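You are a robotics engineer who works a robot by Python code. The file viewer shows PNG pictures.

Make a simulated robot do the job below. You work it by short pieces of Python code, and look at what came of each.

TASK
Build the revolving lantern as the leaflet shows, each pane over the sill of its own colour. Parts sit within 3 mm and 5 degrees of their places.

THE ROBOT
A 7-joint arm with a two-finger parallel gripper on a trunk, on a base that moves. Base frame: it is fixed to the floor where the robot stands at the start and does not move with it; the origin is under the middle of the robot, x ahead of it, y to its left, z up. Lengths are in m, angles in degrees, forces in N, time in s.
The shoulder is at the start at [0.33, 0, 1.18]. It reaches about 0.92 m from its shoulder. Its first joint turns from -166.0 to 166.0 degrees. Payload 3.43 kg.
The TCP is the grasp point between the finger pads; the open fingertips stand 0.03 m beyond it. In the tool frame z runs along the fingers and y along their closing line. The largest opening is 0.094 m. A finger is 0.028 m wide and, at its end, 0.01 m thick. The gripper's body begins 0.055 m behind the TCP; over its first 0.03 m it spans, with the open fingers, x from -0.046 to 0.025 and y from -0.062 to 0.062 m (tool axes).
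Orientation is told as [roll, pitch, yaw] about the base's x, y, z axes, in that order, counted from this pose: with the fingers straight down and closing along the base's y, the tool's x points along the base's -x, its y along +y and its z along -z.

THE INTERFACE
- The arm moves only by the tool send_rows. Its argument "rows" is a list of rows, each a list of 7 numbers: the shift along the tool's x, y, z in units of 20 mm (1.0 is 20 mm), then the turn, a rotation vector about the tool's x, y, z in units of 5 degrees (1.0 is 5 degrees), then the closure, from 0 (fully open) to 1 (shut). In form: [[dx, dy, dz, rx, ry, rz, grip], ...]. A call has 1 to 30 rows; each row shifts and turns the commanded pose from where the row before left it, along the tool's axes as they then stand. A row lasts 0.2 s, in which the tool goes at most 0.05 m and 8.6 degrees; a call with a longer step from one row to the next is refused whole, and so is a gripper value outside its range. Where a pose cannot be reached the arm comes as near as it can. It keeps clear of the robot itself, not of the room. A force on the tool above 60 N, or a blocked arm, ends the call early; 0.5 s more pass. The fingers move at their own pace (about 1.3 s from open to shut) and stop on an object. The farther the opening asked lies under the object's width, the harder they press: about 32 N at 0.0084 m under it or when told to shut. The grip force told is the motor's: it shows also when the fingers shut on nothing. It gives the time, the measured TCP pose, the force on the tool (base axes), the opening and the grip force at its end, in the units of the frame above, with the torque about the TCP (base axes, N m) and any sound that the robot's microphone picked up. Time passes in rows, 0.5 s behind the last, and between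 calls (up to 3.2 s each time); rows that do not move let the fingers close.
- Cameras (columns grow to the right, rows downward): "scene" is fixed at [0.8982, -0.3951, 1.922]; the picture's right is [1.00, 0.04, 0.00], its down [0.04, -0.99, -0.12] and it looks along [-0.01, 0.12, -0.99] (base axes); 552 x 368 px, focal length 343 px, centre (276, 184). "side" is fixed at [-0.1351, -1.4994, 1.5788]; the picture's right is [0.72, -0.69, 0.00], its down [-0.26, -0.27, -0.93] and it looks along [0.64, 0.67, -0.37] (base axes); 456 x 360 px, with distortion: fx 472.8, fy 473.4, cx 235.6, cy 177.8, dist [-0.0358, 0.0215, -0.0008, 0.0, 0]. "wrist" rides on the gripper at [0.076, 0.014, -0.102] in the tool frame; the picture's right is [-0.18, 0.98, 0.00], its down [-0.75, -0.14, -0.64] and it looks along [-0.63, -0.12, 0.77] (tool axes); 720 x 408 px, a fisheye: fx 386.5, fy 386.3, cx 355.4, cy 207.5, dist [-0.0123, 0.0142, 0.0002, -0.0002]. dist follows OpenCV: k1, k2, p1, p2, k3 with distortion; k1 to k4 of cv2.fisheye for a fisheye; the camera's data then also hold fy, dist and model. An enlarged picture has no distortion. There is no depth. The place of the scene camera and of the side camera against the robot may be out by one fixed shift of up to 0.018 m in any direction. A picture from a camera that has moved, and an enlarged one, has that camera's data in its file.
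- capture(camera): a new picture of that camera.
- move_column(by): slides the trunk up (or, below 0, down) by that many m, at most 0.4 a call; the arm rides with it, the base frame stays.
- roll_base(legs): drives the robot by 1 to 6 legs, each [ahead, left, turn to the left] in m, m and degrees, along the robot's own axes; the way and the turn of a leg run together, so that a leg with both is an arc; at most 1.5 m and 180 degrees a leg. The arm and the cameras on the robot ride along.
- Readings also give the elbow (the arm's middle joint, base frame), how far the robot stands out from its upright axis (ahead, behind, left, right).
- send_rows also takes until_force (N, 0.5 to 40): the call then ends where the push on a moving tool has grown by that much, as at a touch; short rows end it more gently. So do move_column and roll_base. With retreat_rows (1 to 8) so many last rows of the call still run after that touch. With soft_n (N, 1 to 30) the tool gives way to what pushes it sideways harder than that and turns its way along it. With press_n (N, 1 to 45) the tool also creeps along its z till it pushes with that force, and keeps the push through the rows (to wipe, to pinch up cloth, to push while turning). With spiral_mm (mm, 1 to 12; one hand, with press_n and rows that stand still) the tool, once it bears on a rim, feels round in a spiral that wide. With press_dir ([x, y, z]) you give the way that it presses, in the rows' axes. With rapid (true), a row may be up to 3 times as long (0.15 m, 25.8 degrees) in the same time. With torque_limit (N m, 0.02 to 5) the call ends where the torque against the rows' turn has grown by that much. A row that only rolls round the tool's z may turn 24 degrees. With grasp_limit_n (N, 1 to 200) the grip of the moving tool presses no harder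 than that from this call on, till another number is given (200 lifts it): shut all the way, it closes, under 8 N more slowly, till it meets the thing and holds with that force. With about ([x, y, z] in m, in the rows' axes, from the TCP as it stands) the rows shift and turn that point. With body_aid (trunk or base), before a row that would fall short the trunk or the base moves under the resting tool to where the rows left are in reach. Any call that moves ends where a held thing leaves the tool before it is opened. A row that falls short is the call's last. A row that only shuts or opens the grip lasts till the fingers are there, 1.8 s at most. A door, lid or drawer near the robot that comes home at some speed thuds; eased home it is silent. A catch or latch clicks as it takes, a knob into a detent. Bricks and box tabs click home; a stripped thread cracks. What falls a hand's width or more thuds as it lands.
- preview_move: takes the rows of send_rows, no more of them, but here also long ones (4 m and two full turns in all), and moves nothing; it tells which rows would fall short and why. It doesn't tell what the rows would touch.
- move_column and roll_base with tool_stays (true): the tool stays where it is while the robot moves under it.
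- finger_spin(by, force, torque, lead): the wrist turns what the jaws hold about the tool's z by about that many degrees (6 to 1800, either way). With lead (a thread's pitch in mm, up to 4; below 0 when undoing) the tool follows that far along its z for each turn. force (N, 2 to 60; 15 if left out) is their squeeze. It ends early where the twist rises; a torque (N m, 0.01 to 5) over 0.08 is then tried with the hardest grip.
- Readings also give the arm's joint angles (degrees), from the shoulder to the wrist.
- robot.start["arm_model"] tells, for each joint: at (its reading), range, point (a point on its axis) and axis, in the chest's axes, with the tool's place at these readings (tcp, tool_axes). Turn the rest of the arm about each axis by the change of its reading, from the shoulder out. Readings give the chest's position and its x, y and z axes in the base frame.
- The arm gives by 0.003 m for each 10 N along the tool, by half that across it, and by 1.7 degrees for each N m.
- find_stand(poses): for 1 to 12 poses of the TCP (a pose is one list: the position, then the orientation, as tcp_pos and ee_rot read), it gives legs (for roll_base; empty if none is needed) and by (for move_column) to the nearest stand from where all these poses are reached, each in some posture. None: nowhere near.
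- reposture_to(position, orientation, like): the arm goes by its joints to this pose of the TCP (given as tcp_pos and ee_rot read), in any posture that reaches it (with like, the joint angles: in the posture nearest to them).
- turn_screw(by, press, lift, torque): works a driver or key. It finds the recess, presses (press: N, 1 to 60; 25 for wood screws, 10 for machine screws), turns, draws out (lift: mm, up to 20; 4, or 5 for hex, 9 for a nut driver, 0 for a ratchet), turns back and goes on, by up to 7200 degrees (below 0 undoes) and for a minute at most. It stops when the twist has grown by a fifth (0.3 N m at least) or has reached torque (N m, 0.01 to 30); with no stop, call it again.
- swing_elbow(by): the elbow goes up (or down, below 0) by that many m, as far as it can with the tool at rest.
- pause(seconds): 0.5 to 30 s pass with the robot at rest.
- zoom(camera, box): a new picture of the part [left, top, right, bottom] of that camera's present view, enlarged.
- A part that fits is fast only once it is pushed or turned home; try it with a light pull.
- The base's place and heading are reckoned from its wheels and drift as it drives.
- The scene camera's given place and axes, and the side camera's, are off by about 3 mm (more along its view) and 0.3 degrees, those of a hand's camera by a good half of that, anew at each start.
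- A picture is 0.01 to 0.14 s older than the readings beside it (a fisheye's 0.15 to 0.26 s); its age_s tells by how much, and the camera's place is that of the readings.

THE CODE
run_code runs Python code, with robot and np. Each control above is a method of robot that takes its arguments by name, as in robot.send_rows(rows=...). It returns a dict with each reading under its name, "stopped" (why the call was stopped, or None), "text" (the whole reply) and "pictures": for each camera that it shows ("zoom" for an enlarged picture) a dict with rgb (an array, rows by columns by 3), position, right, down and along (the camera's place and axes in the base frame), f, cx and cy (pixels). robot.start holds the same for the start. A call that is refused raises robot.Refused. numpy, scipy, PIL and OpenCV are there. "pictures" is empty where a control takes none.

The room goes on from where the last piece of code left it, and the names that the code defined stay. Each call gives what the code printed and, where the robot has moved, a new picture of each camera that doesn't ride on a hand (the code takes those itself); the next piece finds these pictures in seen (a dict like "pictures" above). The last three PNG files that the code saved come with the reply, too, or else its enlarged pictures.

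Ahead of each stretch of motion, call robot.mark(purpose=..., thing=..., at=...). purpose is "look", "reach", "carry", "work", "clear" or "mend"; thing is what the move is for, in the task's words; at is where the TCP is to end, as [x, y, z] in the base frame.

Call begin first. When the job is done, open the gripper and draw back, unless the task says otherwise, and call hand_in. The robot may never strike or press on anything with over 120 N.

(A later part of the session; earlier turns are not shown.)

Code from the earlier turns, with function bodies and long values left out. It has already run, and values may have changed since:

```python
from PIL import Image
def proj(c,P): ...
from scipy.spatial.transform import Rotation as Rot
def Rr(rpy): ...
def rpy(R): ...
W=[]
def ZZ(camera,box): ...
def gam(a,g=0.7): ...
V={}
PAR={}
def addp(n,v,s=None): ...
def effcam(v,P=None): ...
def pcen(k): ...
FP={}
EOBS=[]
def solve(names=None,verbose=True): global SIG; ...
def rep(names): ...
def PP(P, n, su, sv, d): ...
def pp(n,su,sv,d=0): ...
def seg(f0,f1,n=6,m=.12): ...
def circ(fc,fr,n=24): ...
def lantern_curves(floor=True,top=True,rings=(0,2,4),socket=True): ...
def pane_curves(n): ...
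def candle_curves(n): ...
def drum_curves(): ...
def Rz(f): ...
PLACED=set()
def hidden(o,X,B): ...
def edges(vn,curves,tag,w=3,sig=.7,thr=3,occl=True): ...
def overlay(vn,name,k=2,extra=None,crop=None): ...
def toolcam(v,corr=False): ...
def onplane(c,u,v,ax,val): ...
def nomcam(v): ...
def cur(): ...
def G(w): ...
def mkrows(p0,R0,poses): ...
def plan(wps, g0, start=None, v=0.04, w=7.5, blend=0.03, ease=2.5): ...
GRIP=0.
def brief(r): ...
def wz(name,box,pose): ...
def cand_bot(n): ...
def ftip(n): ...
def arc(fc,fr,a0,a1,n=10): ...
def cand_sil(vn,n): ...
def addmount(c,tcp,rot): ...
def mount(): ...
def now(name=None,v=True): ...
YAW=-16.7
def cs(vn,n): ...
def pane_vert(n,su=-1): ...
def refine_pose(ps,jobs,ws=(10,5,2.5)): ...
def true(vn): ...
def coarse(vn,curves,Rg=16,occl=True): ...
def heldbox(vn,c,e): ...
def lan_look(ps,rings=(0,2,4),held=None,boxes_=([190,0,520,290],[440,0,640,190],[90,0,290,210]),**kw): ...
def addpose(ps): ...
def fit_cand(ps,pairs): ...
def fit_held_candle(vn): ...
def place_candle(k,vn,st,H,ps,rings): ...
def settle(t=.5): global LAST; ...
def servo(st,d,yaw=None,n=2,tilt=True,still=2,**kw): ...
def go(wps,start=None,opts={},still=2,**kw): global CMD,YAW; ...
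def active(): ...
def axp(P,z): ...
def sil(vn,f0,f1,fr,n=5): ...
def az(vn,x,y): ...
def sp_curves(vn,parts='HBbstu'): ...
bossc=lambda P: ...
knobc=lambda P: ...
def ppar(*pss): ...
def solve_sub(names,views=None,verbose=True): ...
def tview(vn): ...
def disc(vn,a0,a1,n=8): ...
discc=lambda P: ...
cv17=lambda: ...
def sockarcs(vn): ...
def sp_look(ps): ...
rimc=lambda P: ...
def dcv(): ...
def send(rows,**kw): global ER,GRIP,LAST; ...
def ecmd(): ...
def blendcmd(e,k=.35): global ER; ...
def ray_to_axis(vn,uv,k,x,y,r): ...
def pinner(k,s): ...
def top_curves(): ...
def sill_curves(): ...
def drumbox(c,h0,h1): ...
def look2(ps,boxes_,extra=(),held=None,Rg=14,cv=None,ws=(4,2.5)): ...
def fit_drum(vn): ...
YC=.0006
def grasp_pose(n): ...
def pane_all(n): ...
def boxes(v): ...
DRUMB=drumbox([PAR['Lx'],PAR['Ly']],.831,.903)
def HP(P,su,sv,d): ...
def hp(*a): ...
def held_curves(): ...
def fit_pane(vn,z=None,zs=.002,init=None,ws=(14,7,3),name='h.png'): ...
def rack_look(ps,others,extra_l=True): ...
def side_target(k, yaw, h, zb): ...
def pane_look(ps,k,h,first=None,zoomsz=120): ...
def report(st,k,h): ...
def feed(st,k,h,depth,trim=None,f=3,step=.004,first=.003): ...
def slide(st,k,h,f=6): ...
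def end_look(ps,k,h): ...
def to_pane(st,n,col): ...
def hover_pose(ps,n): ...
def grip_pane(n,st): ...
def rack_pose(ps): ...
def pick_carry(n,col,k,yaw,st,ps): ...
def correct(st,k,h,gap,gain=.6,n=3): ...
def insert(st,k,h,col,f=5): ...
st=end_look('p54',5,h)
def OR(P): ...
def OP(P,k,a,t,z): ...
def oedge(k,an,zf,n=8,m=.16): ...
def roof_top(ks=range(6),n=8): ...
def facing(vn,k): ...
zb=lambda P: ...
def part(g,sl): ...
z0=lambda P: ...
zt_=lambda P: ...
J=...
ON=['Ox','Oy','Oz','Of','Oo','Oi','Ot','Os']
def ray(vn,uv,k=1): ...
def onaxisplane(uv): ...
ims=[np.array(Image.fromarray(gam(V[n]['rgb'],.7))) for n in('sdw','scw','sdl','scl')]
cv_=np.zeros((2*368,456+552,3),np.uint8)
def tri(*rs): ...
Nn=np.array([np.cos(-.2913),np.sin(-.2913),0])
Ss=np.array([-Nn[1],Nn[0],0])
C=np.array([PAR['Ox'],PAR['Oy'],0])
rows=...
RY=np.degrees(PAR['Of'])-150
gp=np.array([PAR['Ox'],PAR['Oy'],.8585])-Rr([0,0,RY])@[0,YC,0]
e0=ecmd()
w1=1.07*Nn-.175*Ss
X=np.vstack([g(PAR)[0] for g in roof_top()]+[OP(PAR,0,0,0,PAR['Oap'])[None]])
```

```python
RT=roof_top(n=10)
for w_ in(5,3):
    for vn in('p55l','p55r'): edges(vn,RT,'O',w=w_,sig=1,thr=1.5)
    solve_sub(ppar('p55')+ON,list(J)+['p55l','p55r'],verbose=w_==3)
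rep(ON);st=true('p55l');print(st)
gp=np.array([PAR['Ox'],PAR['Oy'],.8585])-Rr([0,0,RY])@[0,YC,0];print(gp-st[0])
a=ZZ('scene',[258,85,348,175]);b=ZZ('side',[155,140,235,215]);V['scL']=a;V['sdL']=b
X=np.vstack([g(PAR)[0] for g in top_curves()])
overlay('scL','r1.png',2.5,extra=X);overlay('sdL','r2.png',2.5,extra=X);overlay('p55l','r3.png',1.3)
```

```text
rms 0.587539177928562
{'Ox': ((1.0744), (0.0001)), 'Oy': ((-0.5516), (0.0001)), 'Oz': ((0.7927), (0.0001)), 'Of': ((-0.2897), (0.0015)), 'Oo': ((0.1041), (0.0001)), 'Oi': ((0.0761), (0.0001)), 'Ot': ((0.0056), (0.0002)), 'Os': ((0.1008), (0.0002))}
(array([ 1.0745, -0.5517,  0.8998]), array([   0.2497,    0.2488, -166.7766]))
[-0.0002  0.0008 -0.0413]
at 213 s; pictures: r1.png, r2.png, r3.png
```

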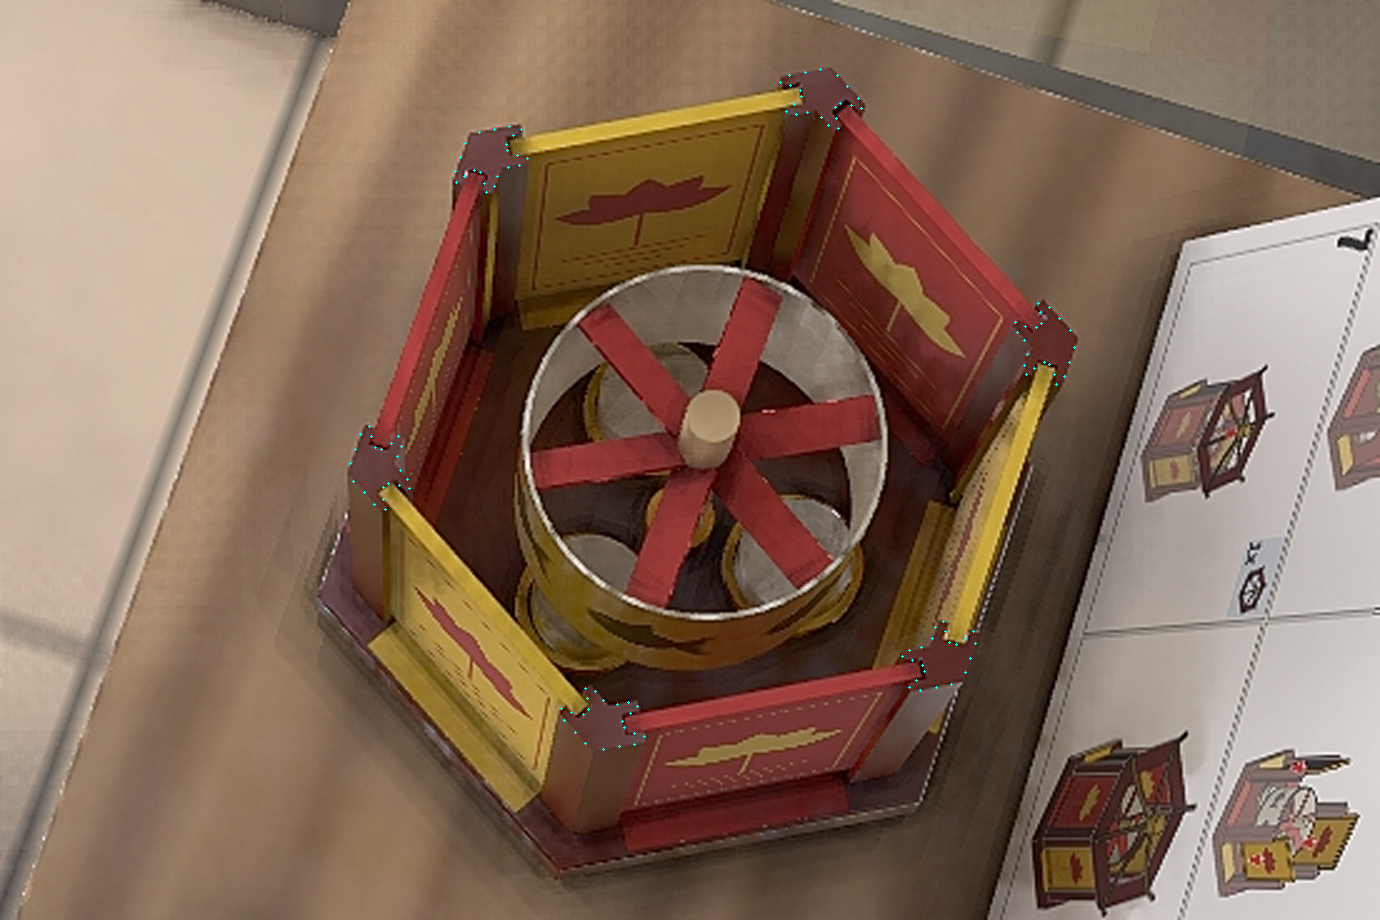

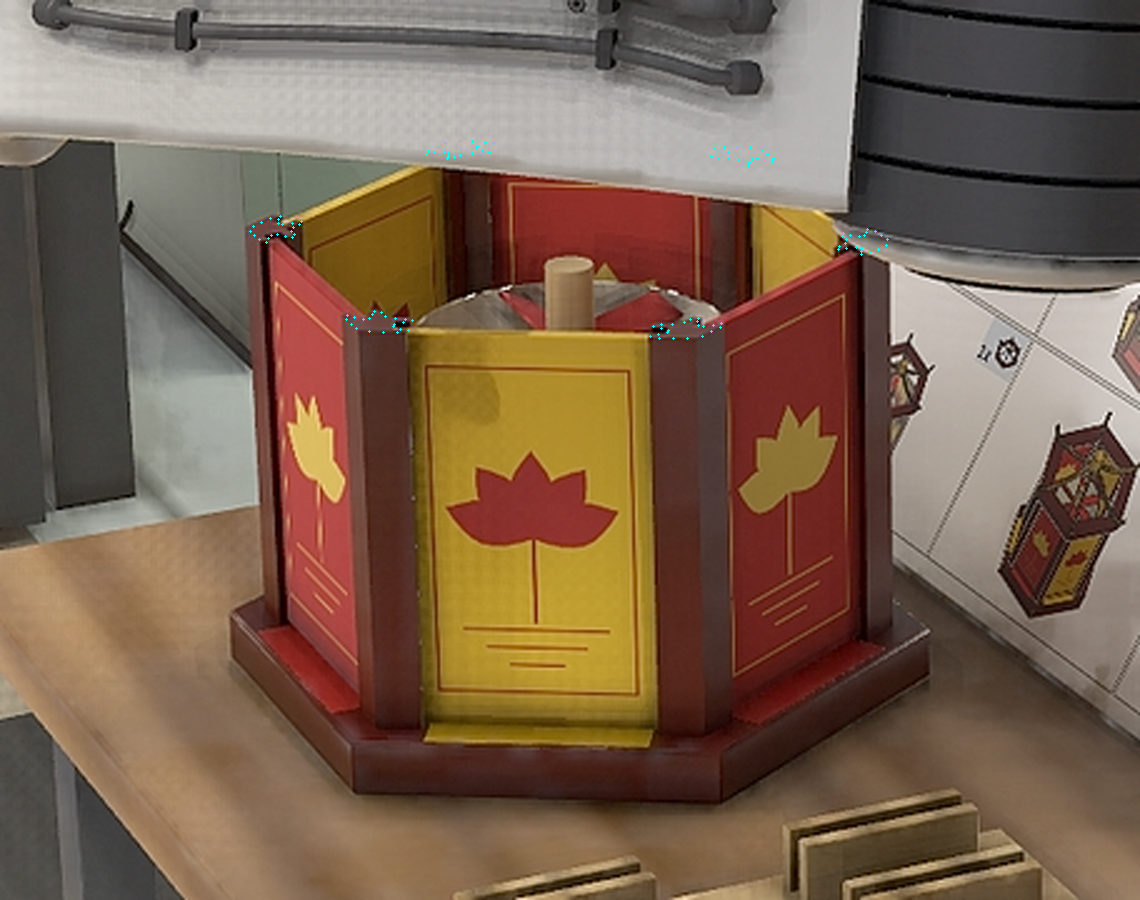

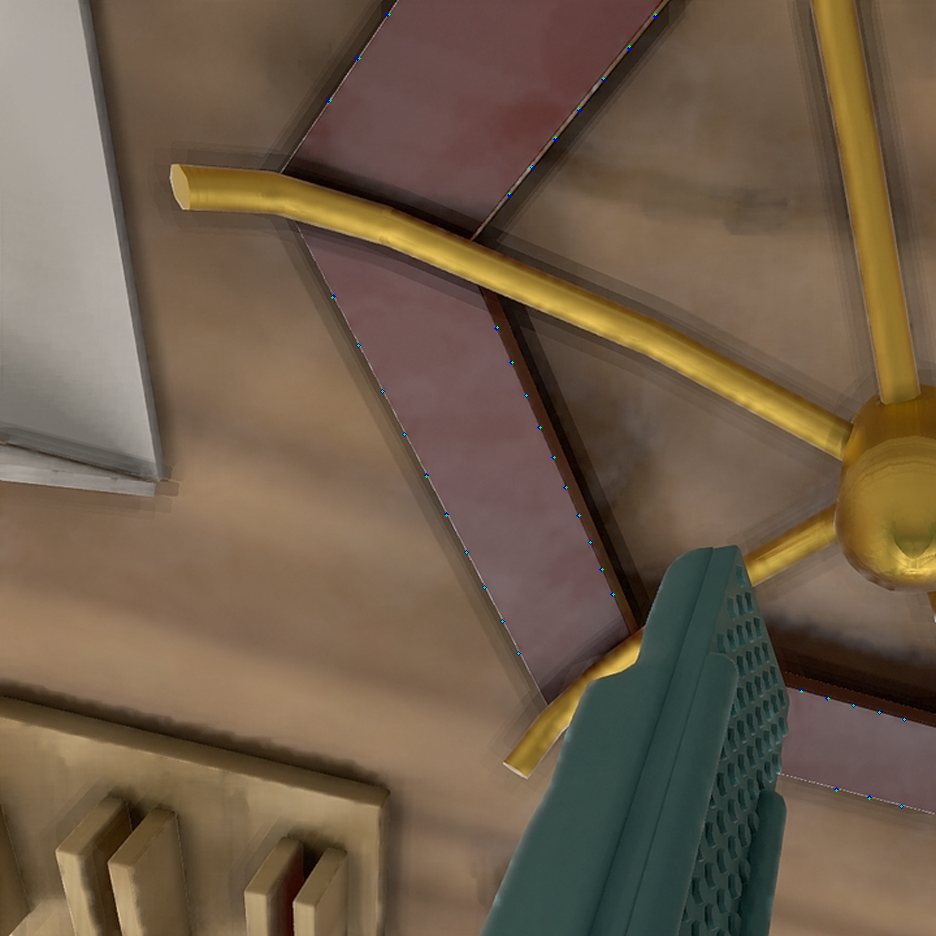

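```python
blendcmd(st[1]);p,e=st;R0=Rr(e);e1=np.array([e[0]*.4,e[1]*.4,e[2]]);d=gp-p;d[:2]*=.8
ps_=[(p+d*np.array([min(1,s*2.2)]*2+[s]),Rr(e+(e1-e)*min(1,s*2)),GRIP) for s in(.18,.5,.78,.94,1)]
send(mkrows(p,R0,ps_)+[[0,0,0,0,0,0,1.]]*2)
now('w.png')
wz('p56l',[70,0,350,280],'p56');wz('p56r',[370,0,650,280],'p56')
for w_ in(8,4,2.5):
    for vn in('p56l','p56r'): edges(vn,RT,'O',w=w_,sig=1,thr=1.5)
    solve_sub(ppar('p56'),['p56l','p56r'],verbose=w_==2.5)
st=true('p56l');print(st,gp-st[0]);overlay('p56l','r1.png',1.3);overlay('p56r','r2.png',1.3)
```

```text
off commanded [-0.19 -0.3  -0.19]
tcp [1.0746, -0.5482, 0.859] [0.1, 0.0, -166.9] F [-0.7, -0.5, 1.5] M [-0.04, 0.05, 0.08] w 0.0251 31.7 q [57.0, 84.9, -103.1, 52.7, -86.2, 76.5, -17.4] elb [0.7527, -0.5524, 1.1407] ch [0.5206, -0.2626, 1.1805] stop: None
   ['mean force: [-0.5, -1.25, 1.18]', "joints allow a turn about the tool's z of: [190.0, -150.0]"]
by cam [ 1.0746 -0.5504  0.8586] [   0.11   -0.08 -166.93] read [1.0746, -0.5482, 0.859] [0.1, 0.0, -166.9]
rms 0.6966644384710853
(array([ 1.0742, -0.5504,  0.8582]), array([   0.2769,   -0.1467, -166.8083])) [ 0.     -0.0005  0.0003]
at 215 s; pictures: scene, side, w.png, r1.png, r2.png
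```

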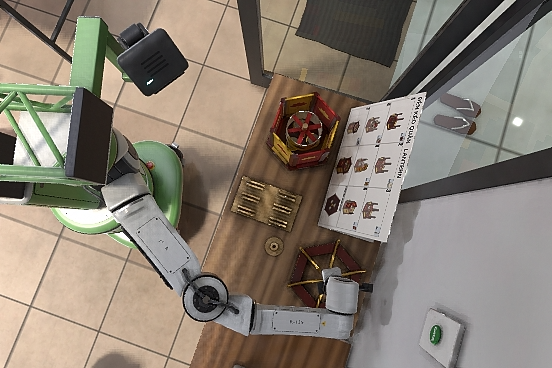

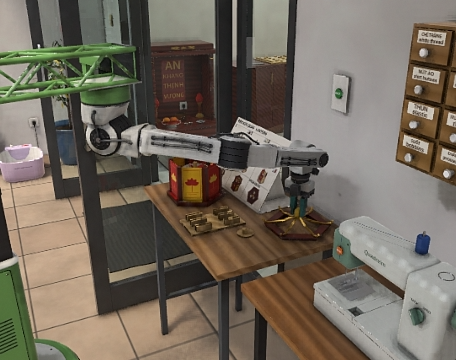

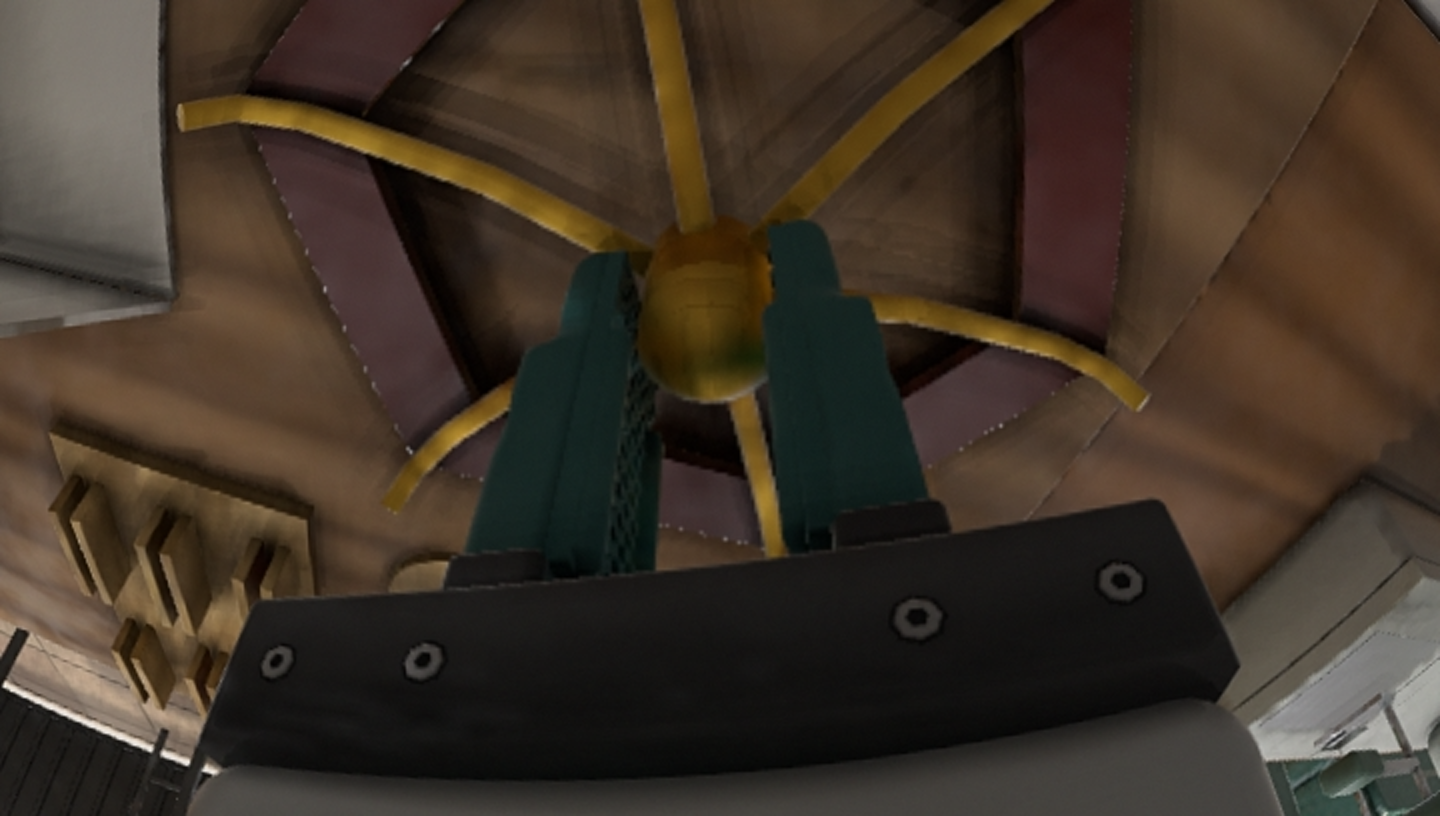

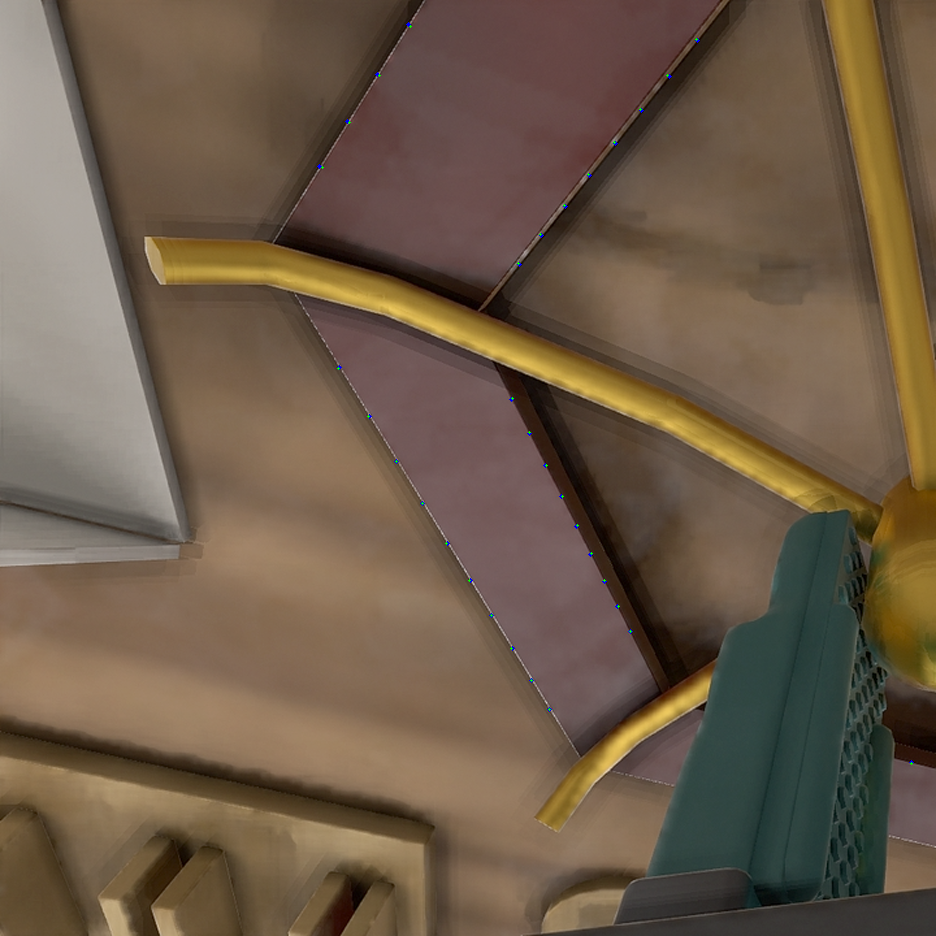

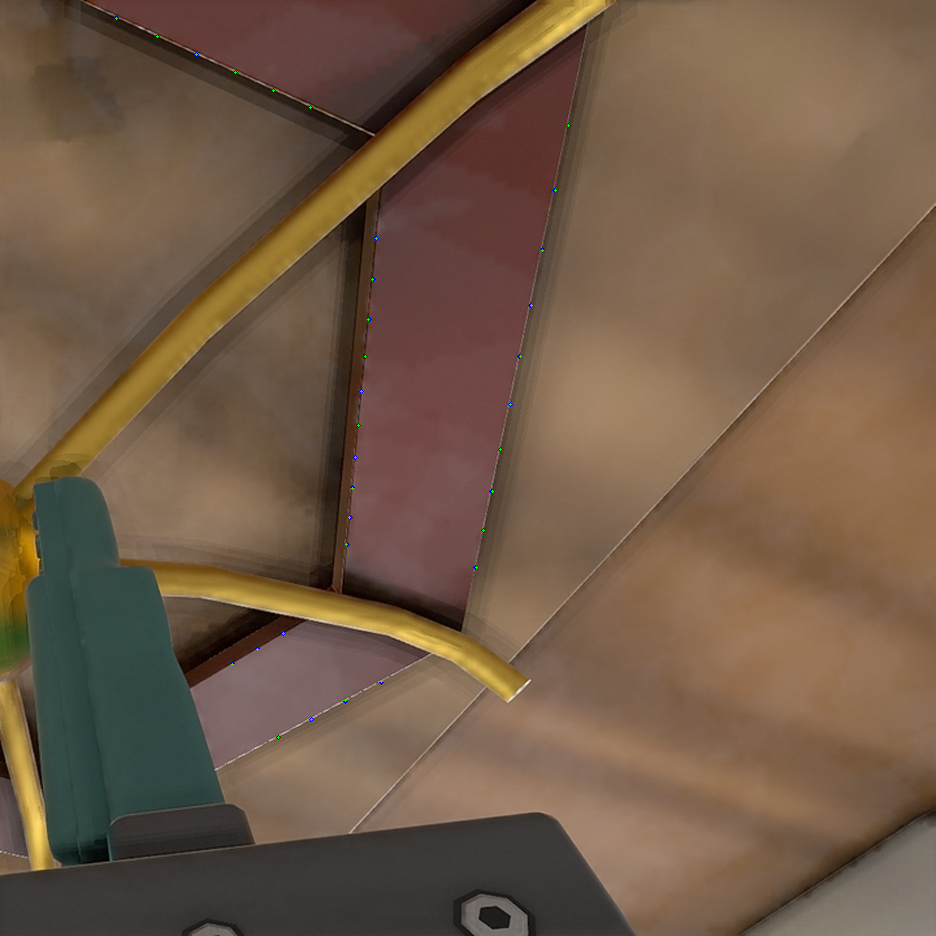

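```python
blendcmd(st[1]);p,e=st;R0=Rr(e)
RT0=R0.T@(np.array([PAR['Ox'],PAR['Oy'],PAR['Oz']])-p);RR0=R0.T@OR(PAR);print('roof in tool',RT0)
Rt=Rz(PAR['Lphi'])@RR0.T;te=rpy(Rt);te[2]+=360*round((YAW-te[2])/360);te[:2]*=.5
ZSEAT=PAR['ztop']+PAR['Ot']
tp=np.array([PAR['Lx'],PAR['Ly'],ZSEAT+.030])-Rr(te)@RT0;print(tp,te)
w2=1.0*Nn-.222*Ss;e0=ecmd()
wps=[(p[0],p[1],.895,e0,1),(w2[0],w2[1],1.035,te,1),(tp[0],tp[1],1.058,te,1),(*tp,te,1)]
kw=dict(blend=[.02,.12,.012],ease=3,v=.035)
rows,S=plan(wps,GRIP,(p,e0),**kw);print(len(rows))
pts=np.array([[r*np.cos(a),r*np.sin(a),z] for a in np.radians(30+60*np.arange(6)) for r,z in((.132,.014),(.121,0),(.117,-.012))])
for s in S:
    Q=s[:3]+(Rr(s[3:6])@(RT0[:,None]+RR0@pts.T)).T;n_=Q@Nn;s_=Q@Ss;nl=1.1095+(Q[:,2]-.7852)*.576
    dl=np.hypot(np.maximum(0,-.068-s_),np.maximum(0,(nl-n_)*.867)).min()
    print(s[:3].round(3),'leaflet',round(dl,3),'max n',n_.max().round(3),'low',Q[:,2].min().round(3),'to lantern axis',np.hypot(s[0]-PAR['Lx'],s[1]-PAR['Ly']).round(3))
```

```text
off commanded [-0.35  0.   -0.15]
roof in tool [0.0001 0.0008 0.0655]
[ 0.9786 -0.0873  1.0404] [   0.1384   -0.0733 -166.9015]
22
[ 1.074 -0.55   0.869] leaflet 0.02 max n 1.302 low 0.791 to lantern axis 0.472
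[ 1.071 -0.55   0.891] leaflet 0.02 max n 1.299 low 0.813 to lantern axis 0.47
[ 1.049 -0.543  0.915] leaflet 0.02 max n 1.275 low 0.837 to lantern axis 0.46
[ 1.023 -0.536  0.935] leaflet 0.035 max n 1.249 low 0.857 to lantern axis 0.45
[ 0.997 -0.529  0.955] leaflet 0.06 max n 1.222 low 0.877 to lantern axis 0.441
[ 0.971 -0.521  0.975] leaflet 0.087 max n 1.195 low 0.897 to lantern axis 0.433
[ 0.947 -0.507  0.995] leaflet 0.086 max n 1.168 low 0.917 to lantern axis 0.42
[ 0.928 -0.487  1.013] leaflet 0.089 max n 1.144 low 0.935 to lantern axis 0.402
[ 0.917 -0.459  1.027] leaflet 0.093 max n 1.125 low 0.949 to lantern axis 0.376
[ 0.913 -0.427  1.036] leaflet 0.098 max n 1.112 low 0.958 to lantern axis 0.345
[ 0.916 -0.394  1.041] leaflet 0.104 max n 1.105 low 0.963 to lantern axis 0.312
[ 0.923 -0.361  1.043] leaflet 0.108 max n 1.102 low 0.965 to lantern axis 0.278
[ 0.929 -0.328  1.045] leaflet 0.111 max n 1.099 low 0.967 to lantern axis 0.245
[ 0.936 -0.295  1.046] leaflet 0.115 max n 1.096 low 0.969 to lantern axis 0.211
[ 0.943 -0.262  1.048] leaflet 0.118 max n 1.093 low 0.97 to lantern axis 0.177
[ 0.95  -0.229  1.05 ] leaflet 0.122 max n 1.09 low 0.972 to lantern axis 0.144
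[ 0.956 -0.196  1.052] leaflet 0.125 max n 1.087 low 0.974 to lantern axis 0.11
[ 0.963 -0.163  1.054] leaflet 0.129 max n 1.084 low 0.976 to lantern axis 0.077
[ 0.97  -0.13   1.056] leaflet 0.132 max n 1.081 low 0.978 to lantern axis 0.043
[ 0.976 -0.102  1.057] leaflet 0.135 max n 1.079 low 0.979 to lantern axis 0.014
[ 0.979 -0.087  1.05 ] leaflet 0.133 max n 1.077 low 0.972 to lantern axis 0.001
[ 0.979 -0.087  1.04 ] leaflet 0.128 max n 1.077 low 0.963 to lantern axis 0.001
at 215 s; pictures: none, as the robot has not moved
```

```python
w0=p-.004*Ss-.003*Nn;w2=1.0*Nn-.236*Ss
robot.mark(purpose='carry',thing='roof',at=[tp[0],tp[1],tp[2]-.03])
go([(w0[0],w0[1],.895,e0,1),(w2[0],w2[1],1.035,te,1),(tp[0],tp[1],1.058,te,1),(*tp,te,1)],start=(p,e0),**kw)
now('w.png')
wz('p57l',[70,0,350,280],'p57');wz('p57r',[370,0,650,280],'p57')
X=np.vstack([g(PAR)[0] for g in top_curves()])
overlay('p57l','r1.png',1.5,extra=X);overlay('p57r','r2.png',1.5,extra=X)
```

```text
tcp [0.9768, -0.0885, 1.0421] [0.0, -0.1, -166.9] F [0.6, -0.5, -0.9] M [-0.02, 0.02, -0.01] w 0.0251 32.3 q [27.2, 106.8, -97.0, 92.7, -73.4, 82.6, 50.1] elb [0.8553, -0.3942, 1.2799] ch [0.5214, -0.2621, 1.1776] stop: None
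   ['mean force: [0.42, 0.03, -1.17]', "joints allow a turn about the tool's z of: [120.0, -220.0]"]
   aim [   0.9786   -0.0873    1.0404    0.1384   -0.0733 -166.9015] 24 rows
by cam [ 0.9773 -0.0874  1.0416] [  -0.     -0.03 -166.96] read [0.9768, -0.0885, 1.0421] [0.0, -0.1, -166.9]
at 220 s; pictures: scene, side, w.png, r1.png, r2.png
```

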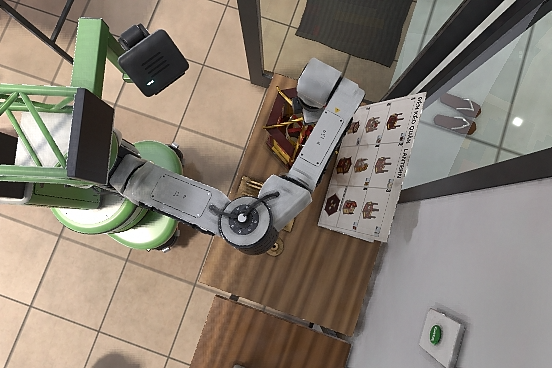

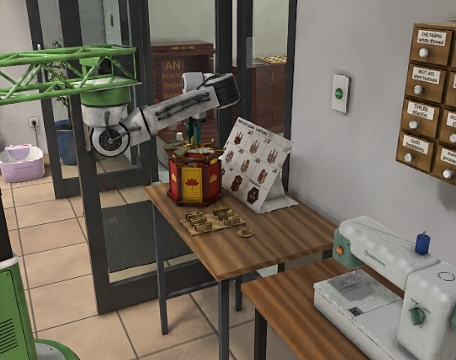

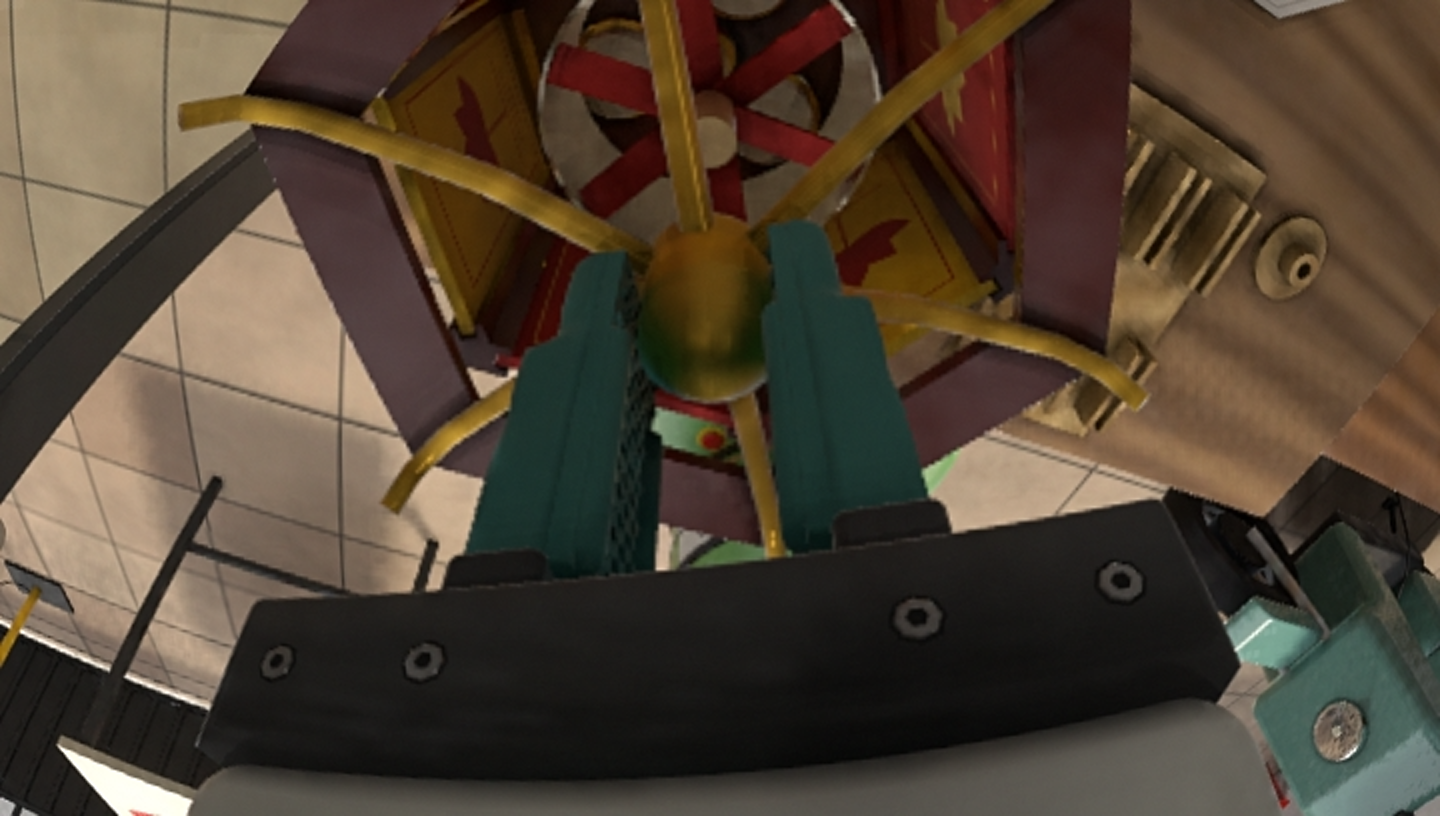

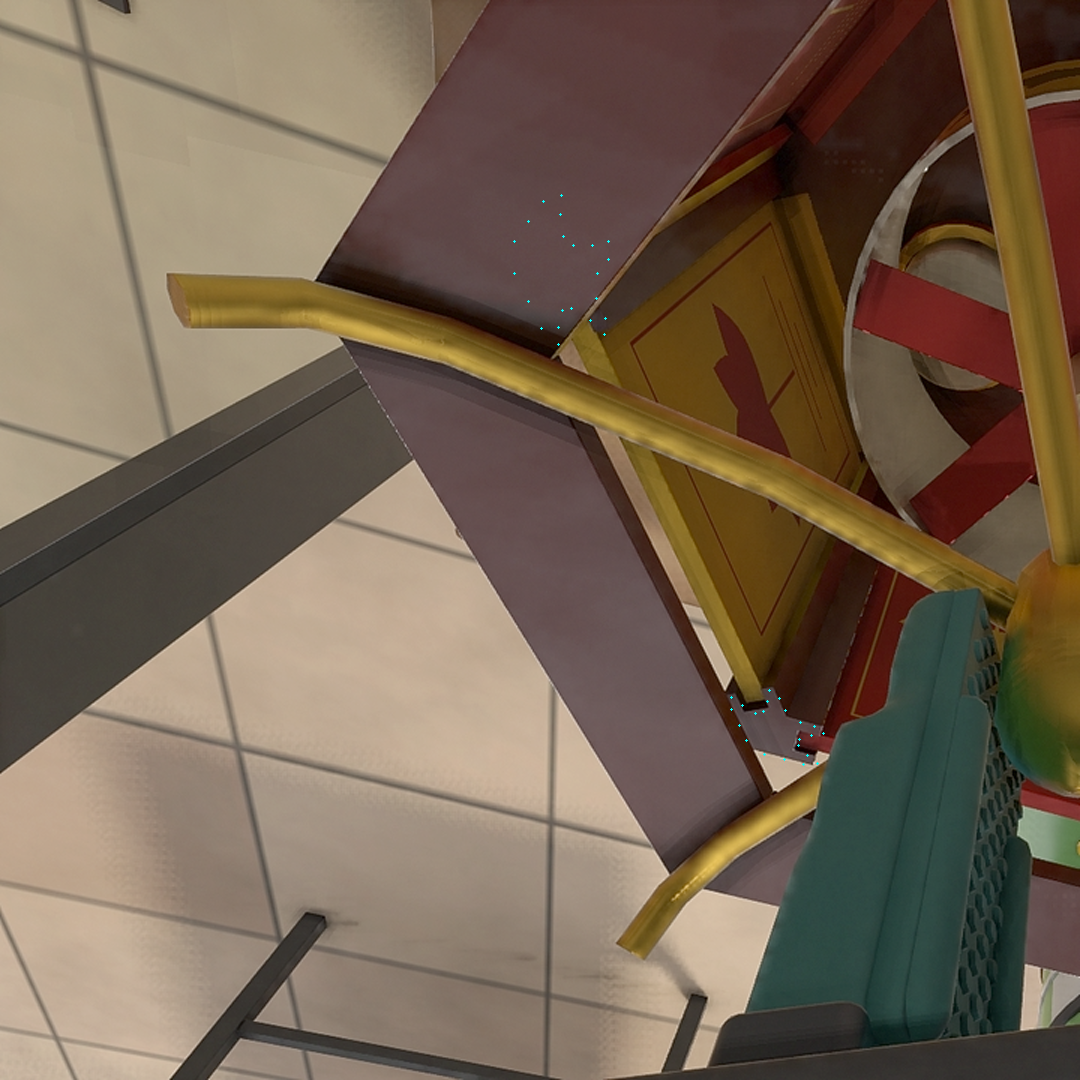

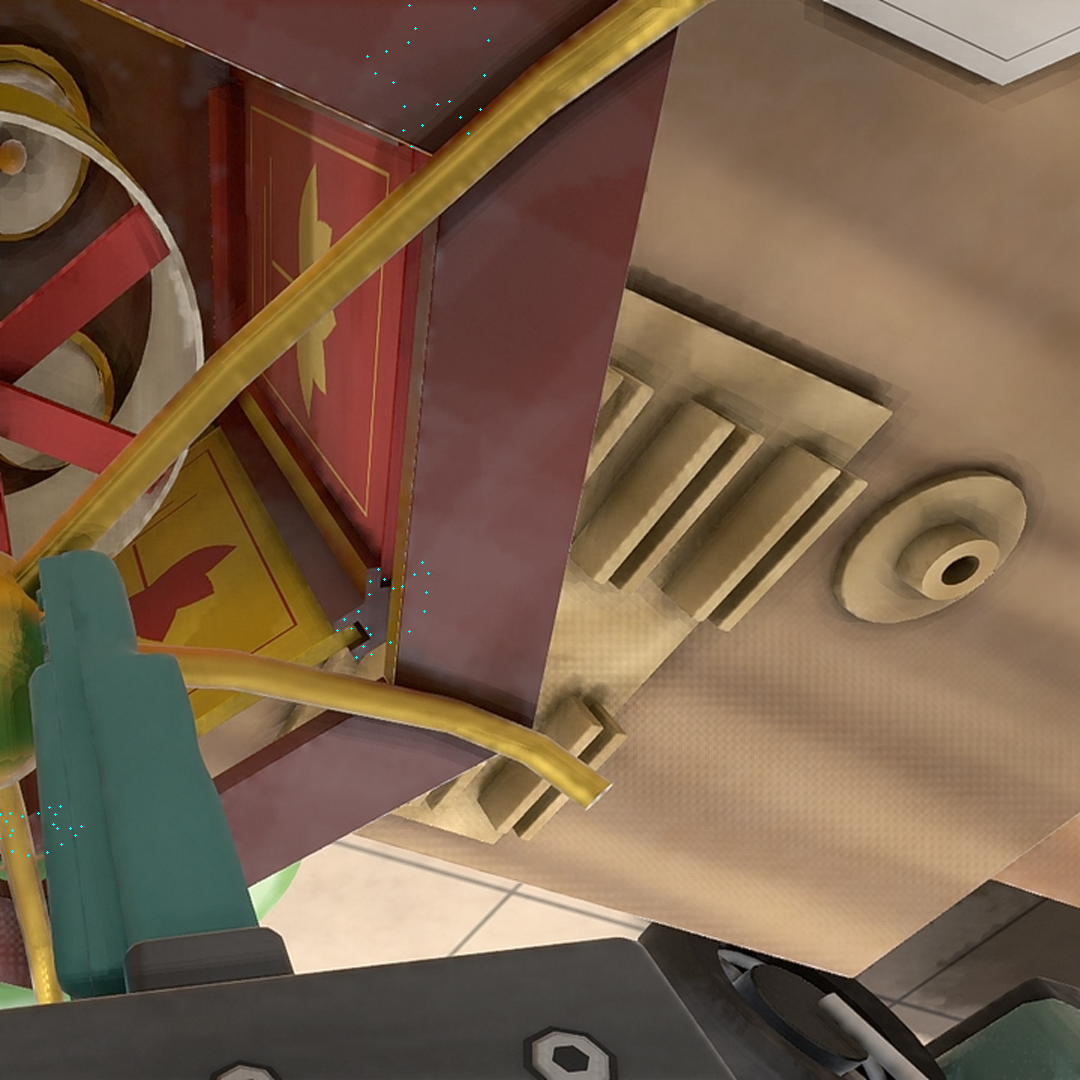

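```python
ROOF0={n:PAR[n] for n in ON}
EOBS[:]=[e for e in EOBS if e[5]!='O']
def set_roof(st):
    R=Rr(st[1]);c=st[0]+R@RT0;M=R@RR0;f=np.arctan2(M[1,0],M[0,0]);a=Rot.from_matrix(M@Rz(-f)).as_rotvec()
    for n,x,s in zip(OQ,[*c,f,a[0],a[1]],(.004,.004,.003,.03,.02,.02)): addp(n,x,s)
OQ=['Ox','Oy','Oz','Of','Oax','Oay']
def roofboxes():
    B=[(OP(PAR,k,.090,0,-.003),OR(PAR)@Rz(k*np.pi/3),np.array([.0155,.061,.0045])) for k in range(6)]
    for k in range(6):
        a=OP(PAR,k+.5,.012,0,.029);b=OP(PAR,k+.5,.10,0,.004);x=(b-a)/np.linalg.norm(b-a);y=np.cross([0,0,1],x);y/=np.linalg.norm(y)
        B.append(((a+b)/2,np.stack([x,y,np.cross(x,y)],1),np.array([.05,.0045,.007])))
    return B+[(OP(PAR,0,0,0,.042),np.eye(3),np.array([.014,.014,.023]))]
def roof_look(ps,ws=(7,4,2.5)):
    set_roof(true(ps+'l'));names=[ps+'l',ps+'r']
    for i,j in enumerate(range(6)):
        u,v=proj(W[-1]['cam'],pcen(j)(PAR))[0]
        if 60<u<660 and 110<v<230 and not(300<u<420): wz(f'{ps}z{j}',[int(u-60),int(v-60),int(u+60),int(v+60)],ps);names.append(f'{ps}z{j}')
    for n in names: V[n]['extra']=list(DRUMB)+roofboxes()
    cv=top_curves()+sill_curves()
    refine_pose(ps,[(v,cv,'L',dict(sig=1,thr=1.5)) for v in names],ws=ws);st=true(names[0]);set_roof(st)
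    for w_ in(7,4,2.5):
        for vn in names[:2]:
            keep=V[vn]['extra'];V[vn]['extra']=[];edges(vn,RT,'O',w=w_,sig=1,thr=1.5);V[vn]['extra']=keep
        solve_sub(OQ,names[:2],verbose=w_==2.5)
    roof_rep();return st,names
def roof_rep(): print('roof off mm',np.round([(PAR['Ox']-PAR['Lx'])*1e3,(PAR['Oy']-PAR['Ly'])*1e3,(PAR['Oz']-ZSEAT)*1e3],2),'deg tilt,yaw',np.degrees([PAR['Oax'],PAR['Oay'],PAR['Of']-PAR['Lphi']]).round(2))
st,names=roof_look('p57');print(st,names)
V['sd57']=ZZ('side',[158,135,234,195]);V['sc57']=ZZ('scene',[258,80,348,140])
X=np.vstack([g(PAR)[0] for g in roof_top()]+[oedge(k,'Os',lambda P:-.0121)(PAR)[0] for k in(3,4,5)])
overlay('sd57','r1.png',2.5,extra=X);overlay('sc57','r2.png',2,extra=X)
ims=[]
for n in names[:4]: overlay(n,'a.png',1);ims.append(np.array(Image.open('a.png')))
while len(ims)<4: ims.append(0*ims[0])
Image.fromarray(np.vstack([np.hstack(ims[:2]),np.hstack(ims[2:])])).save('a.png')
```

```text
rms 0.2962452036312032
p57 [ 0.0006  0.0001 -0.0003 -0.0018  0.001  -0.0012]
rms 0.759976600971478
roof off mm [-1.34 -0.33 31.45] deg tilt,yaw [0.18 0.02 0.19]
(array([ 0.9772, -0.0881,  1.042 ]), array([  -0.0207,   -0.1283, -166.8748])) ['p57l', 'p57r', 'p57z2', 'p57z4']
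at 220 s; pictures: r1.png, r2.png, a.png
```

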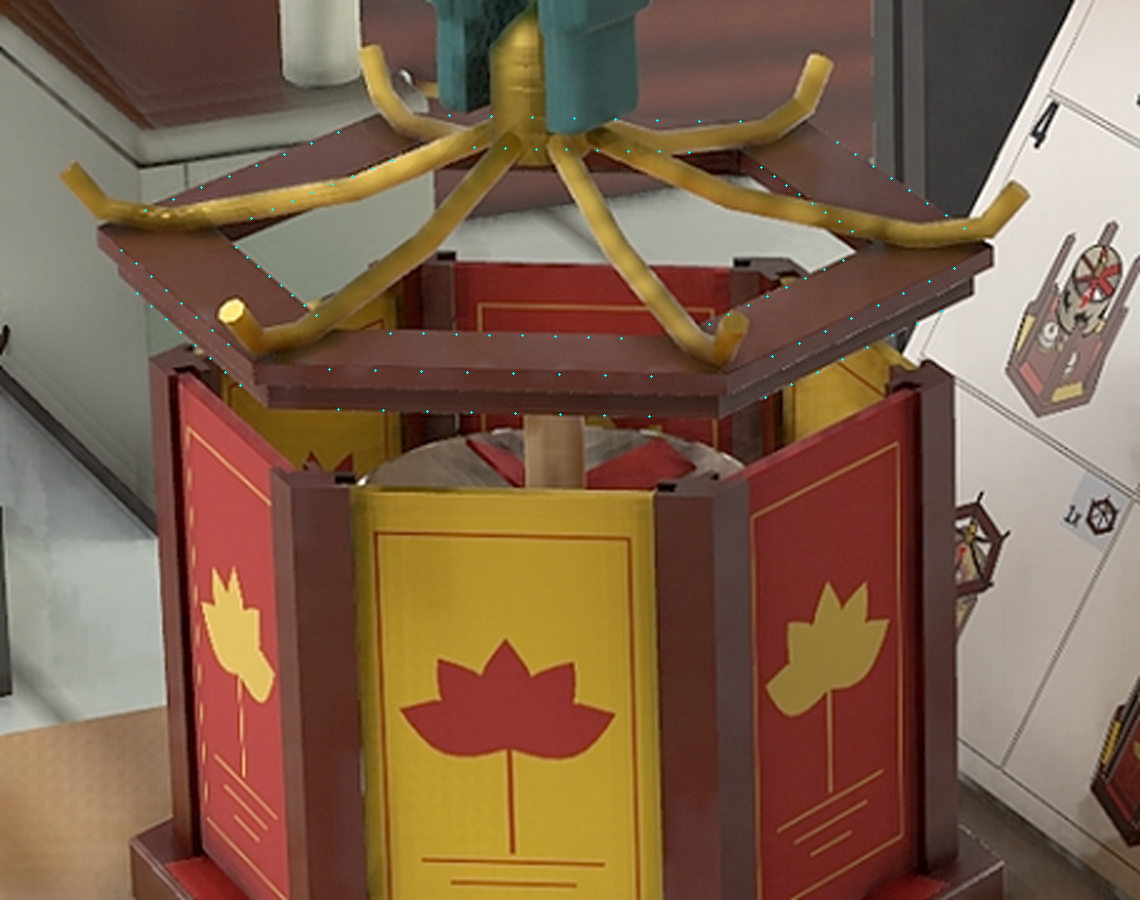

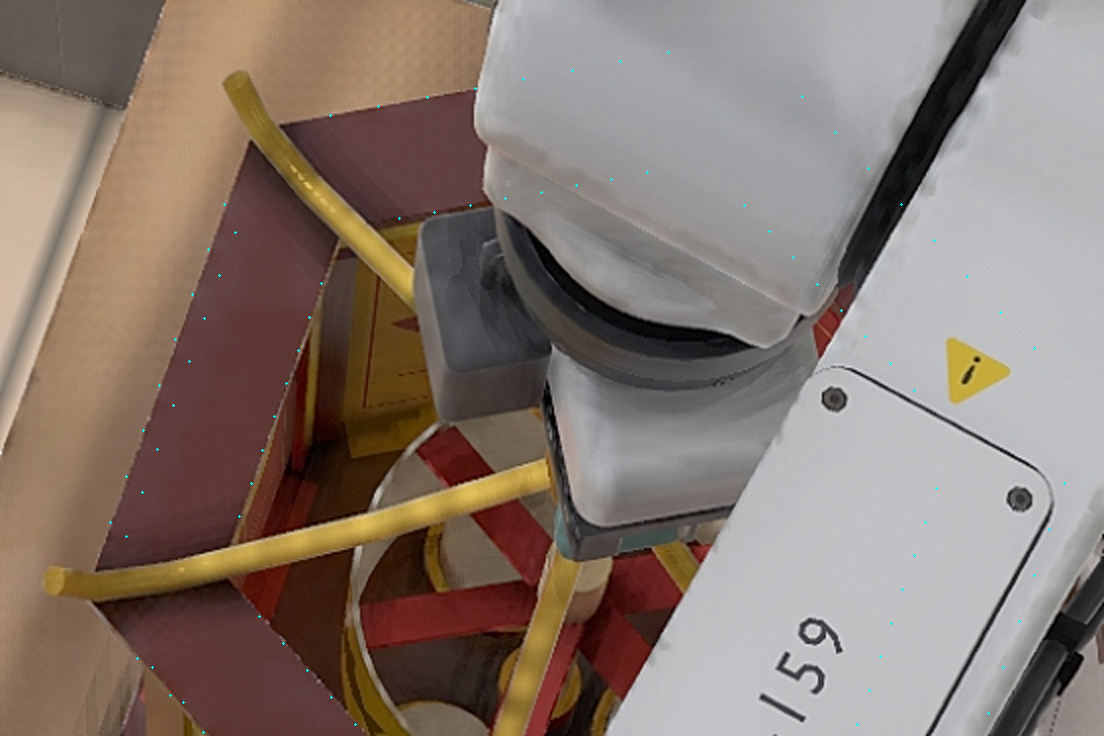

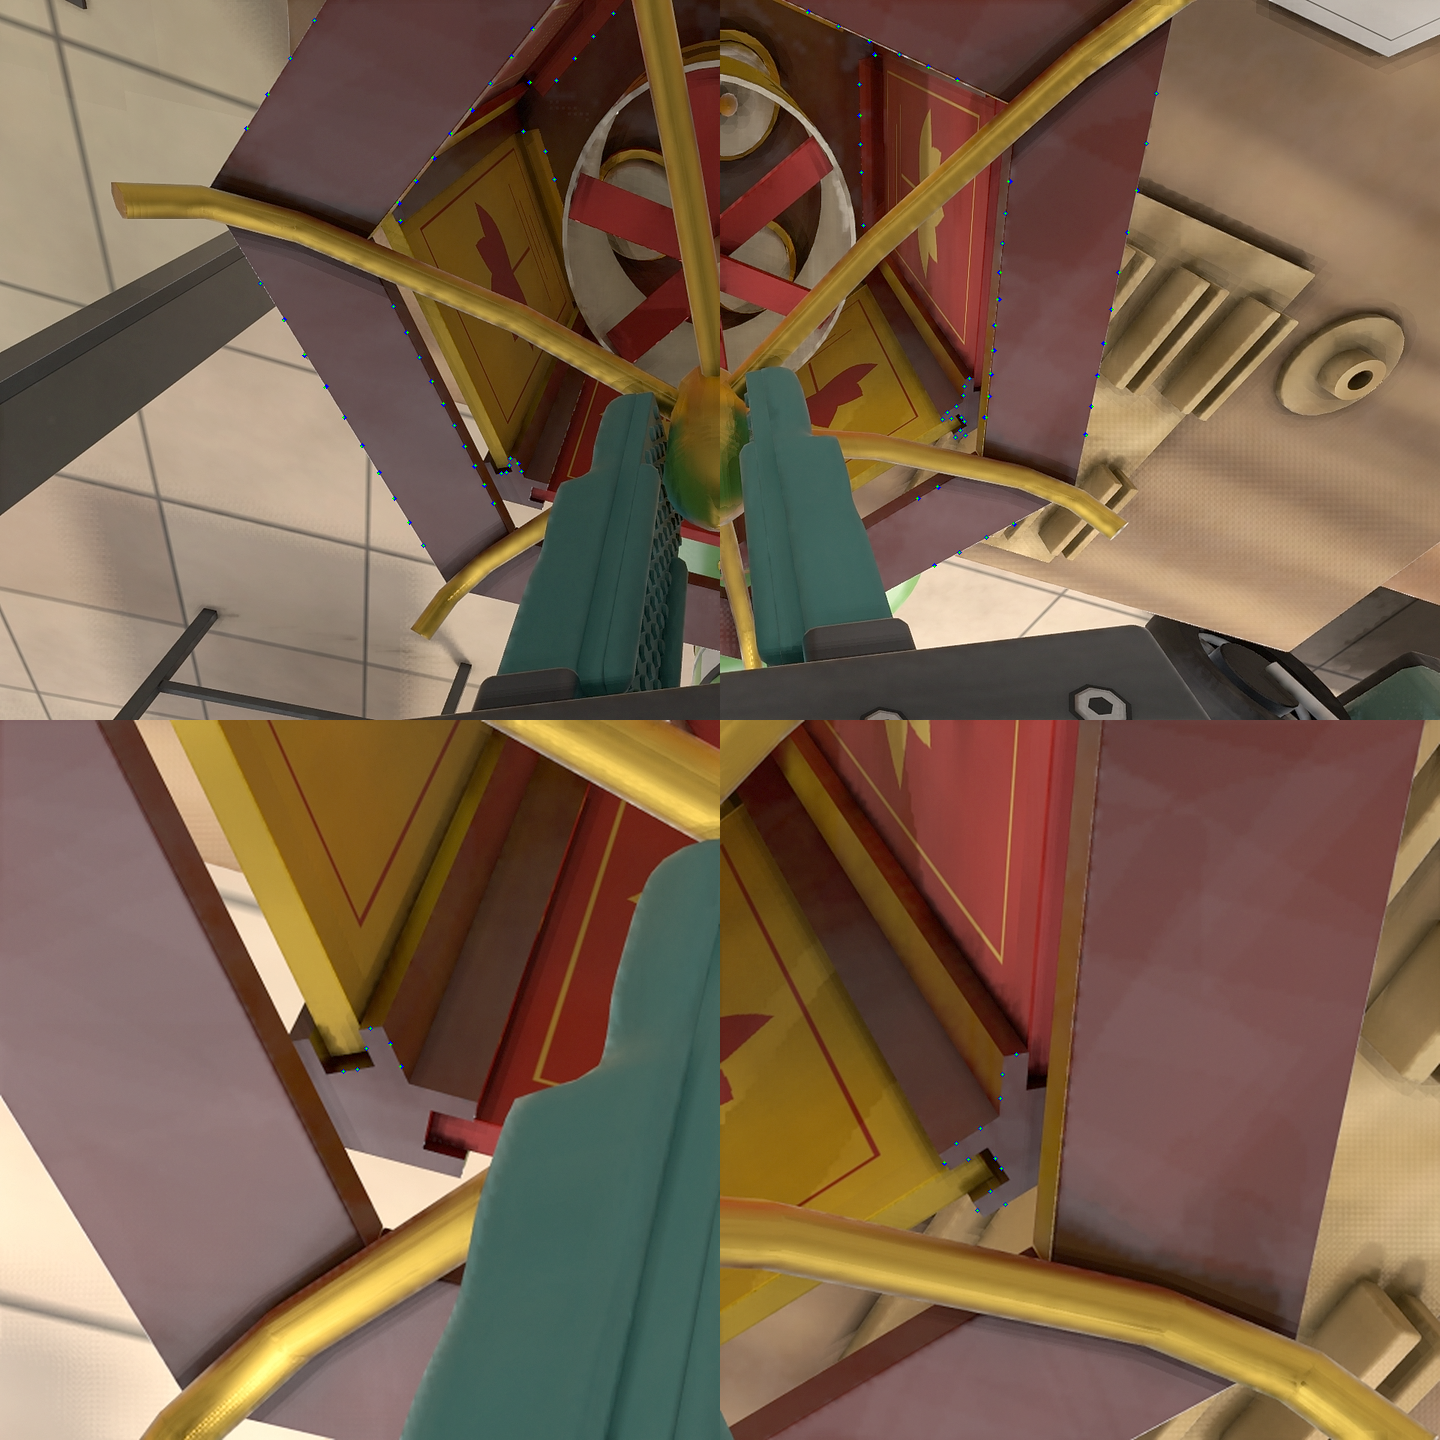

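```python
blendcmd(st[1]);p=st[0];R0=Rr(ecmd())
d=np.array([(PAR['Lx']-PAR['Ox'])*.7,(PAR['Ly']-PAR['Oy'])*.7,ZSEAT+.012-PAR['Oz']]);print(d)
send(mkrows(p,R0,[(p+d*np.array([min(1,s*1.5)]*2+[s]),R0,1.) for s in(.22,.58,.87,1)])+[[0,0,0,0,0,0,1.]]*2)
now(v=False);wz('p58l',[70,0,350,280],'p58');wz('p58r',[370,0,650,280],'p58')
st,names=roof_look('p58');print(st,names)
V['sd58']=ZZ('side',[158,135,234,195]);V['sc58']=ZZ('scene',[258,80,348,140])
X=np.vstack([g(PAR)[0] for g in roof_top()]+[oedge(k,'Os',lambda P:-.0121)(PAR)[0] for k in(3,4,5)])
overlay('sd58','r1.png',2.5,extra=X);overlay('sc58','r2.png',2,extra=X)
ims=[]
for n in names[:4]: overlay(n,'a.png',1);ims.append(np.array(Image.open('a.png')))
while len(ims)<4: ims.append(0*ims[0])
Image.fromarray(np.vstack([np.hstack(ims[:2]),np.hstack(ims[2:])])).save('a.png')
```

```text
off commanded [0.14 0.09 0.03]
[ 0.0009  0.0002 -0.0194]
tcp [0.9785, -0.0881, 1.0229] [0.0, -0.1, -166.9] F [0.4, -0.1, -1.9] M [-0.04, 0.02, 0.01] w 0.0251 32.3 q [26.9, 105.2, -98.5, 93.0, -75.0, 81.1, 50.5] elb [0.8584, -0.3962, 1.2686] ch [0.5215, -0.2621, 1.1775] stop: None
   ['mean force: [-0.03, -0.24, -1.3]', "joints allow a turn about the tool's z of: [120.0, -220.0]"]
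rms 0.1872909002449227
p58 [ 0.0001  0.0003 -0.0002 -0.0003 -0.      0.0002]
rms 0.8080511061828013
roof off mm [-0.87 -0.47 12.05] deg tilt,yaw [ 0.03 -0.04  0.07]
(array([ 0.9777, -0.0882,  1.0226]), array([   0.0468,   -0.1288, -166.9679])) ['p58l', 'p58r', 'p58z2', 'p58z4']
at 221 s; pictures: scene, side, r1.png, r2.png, a.png
```

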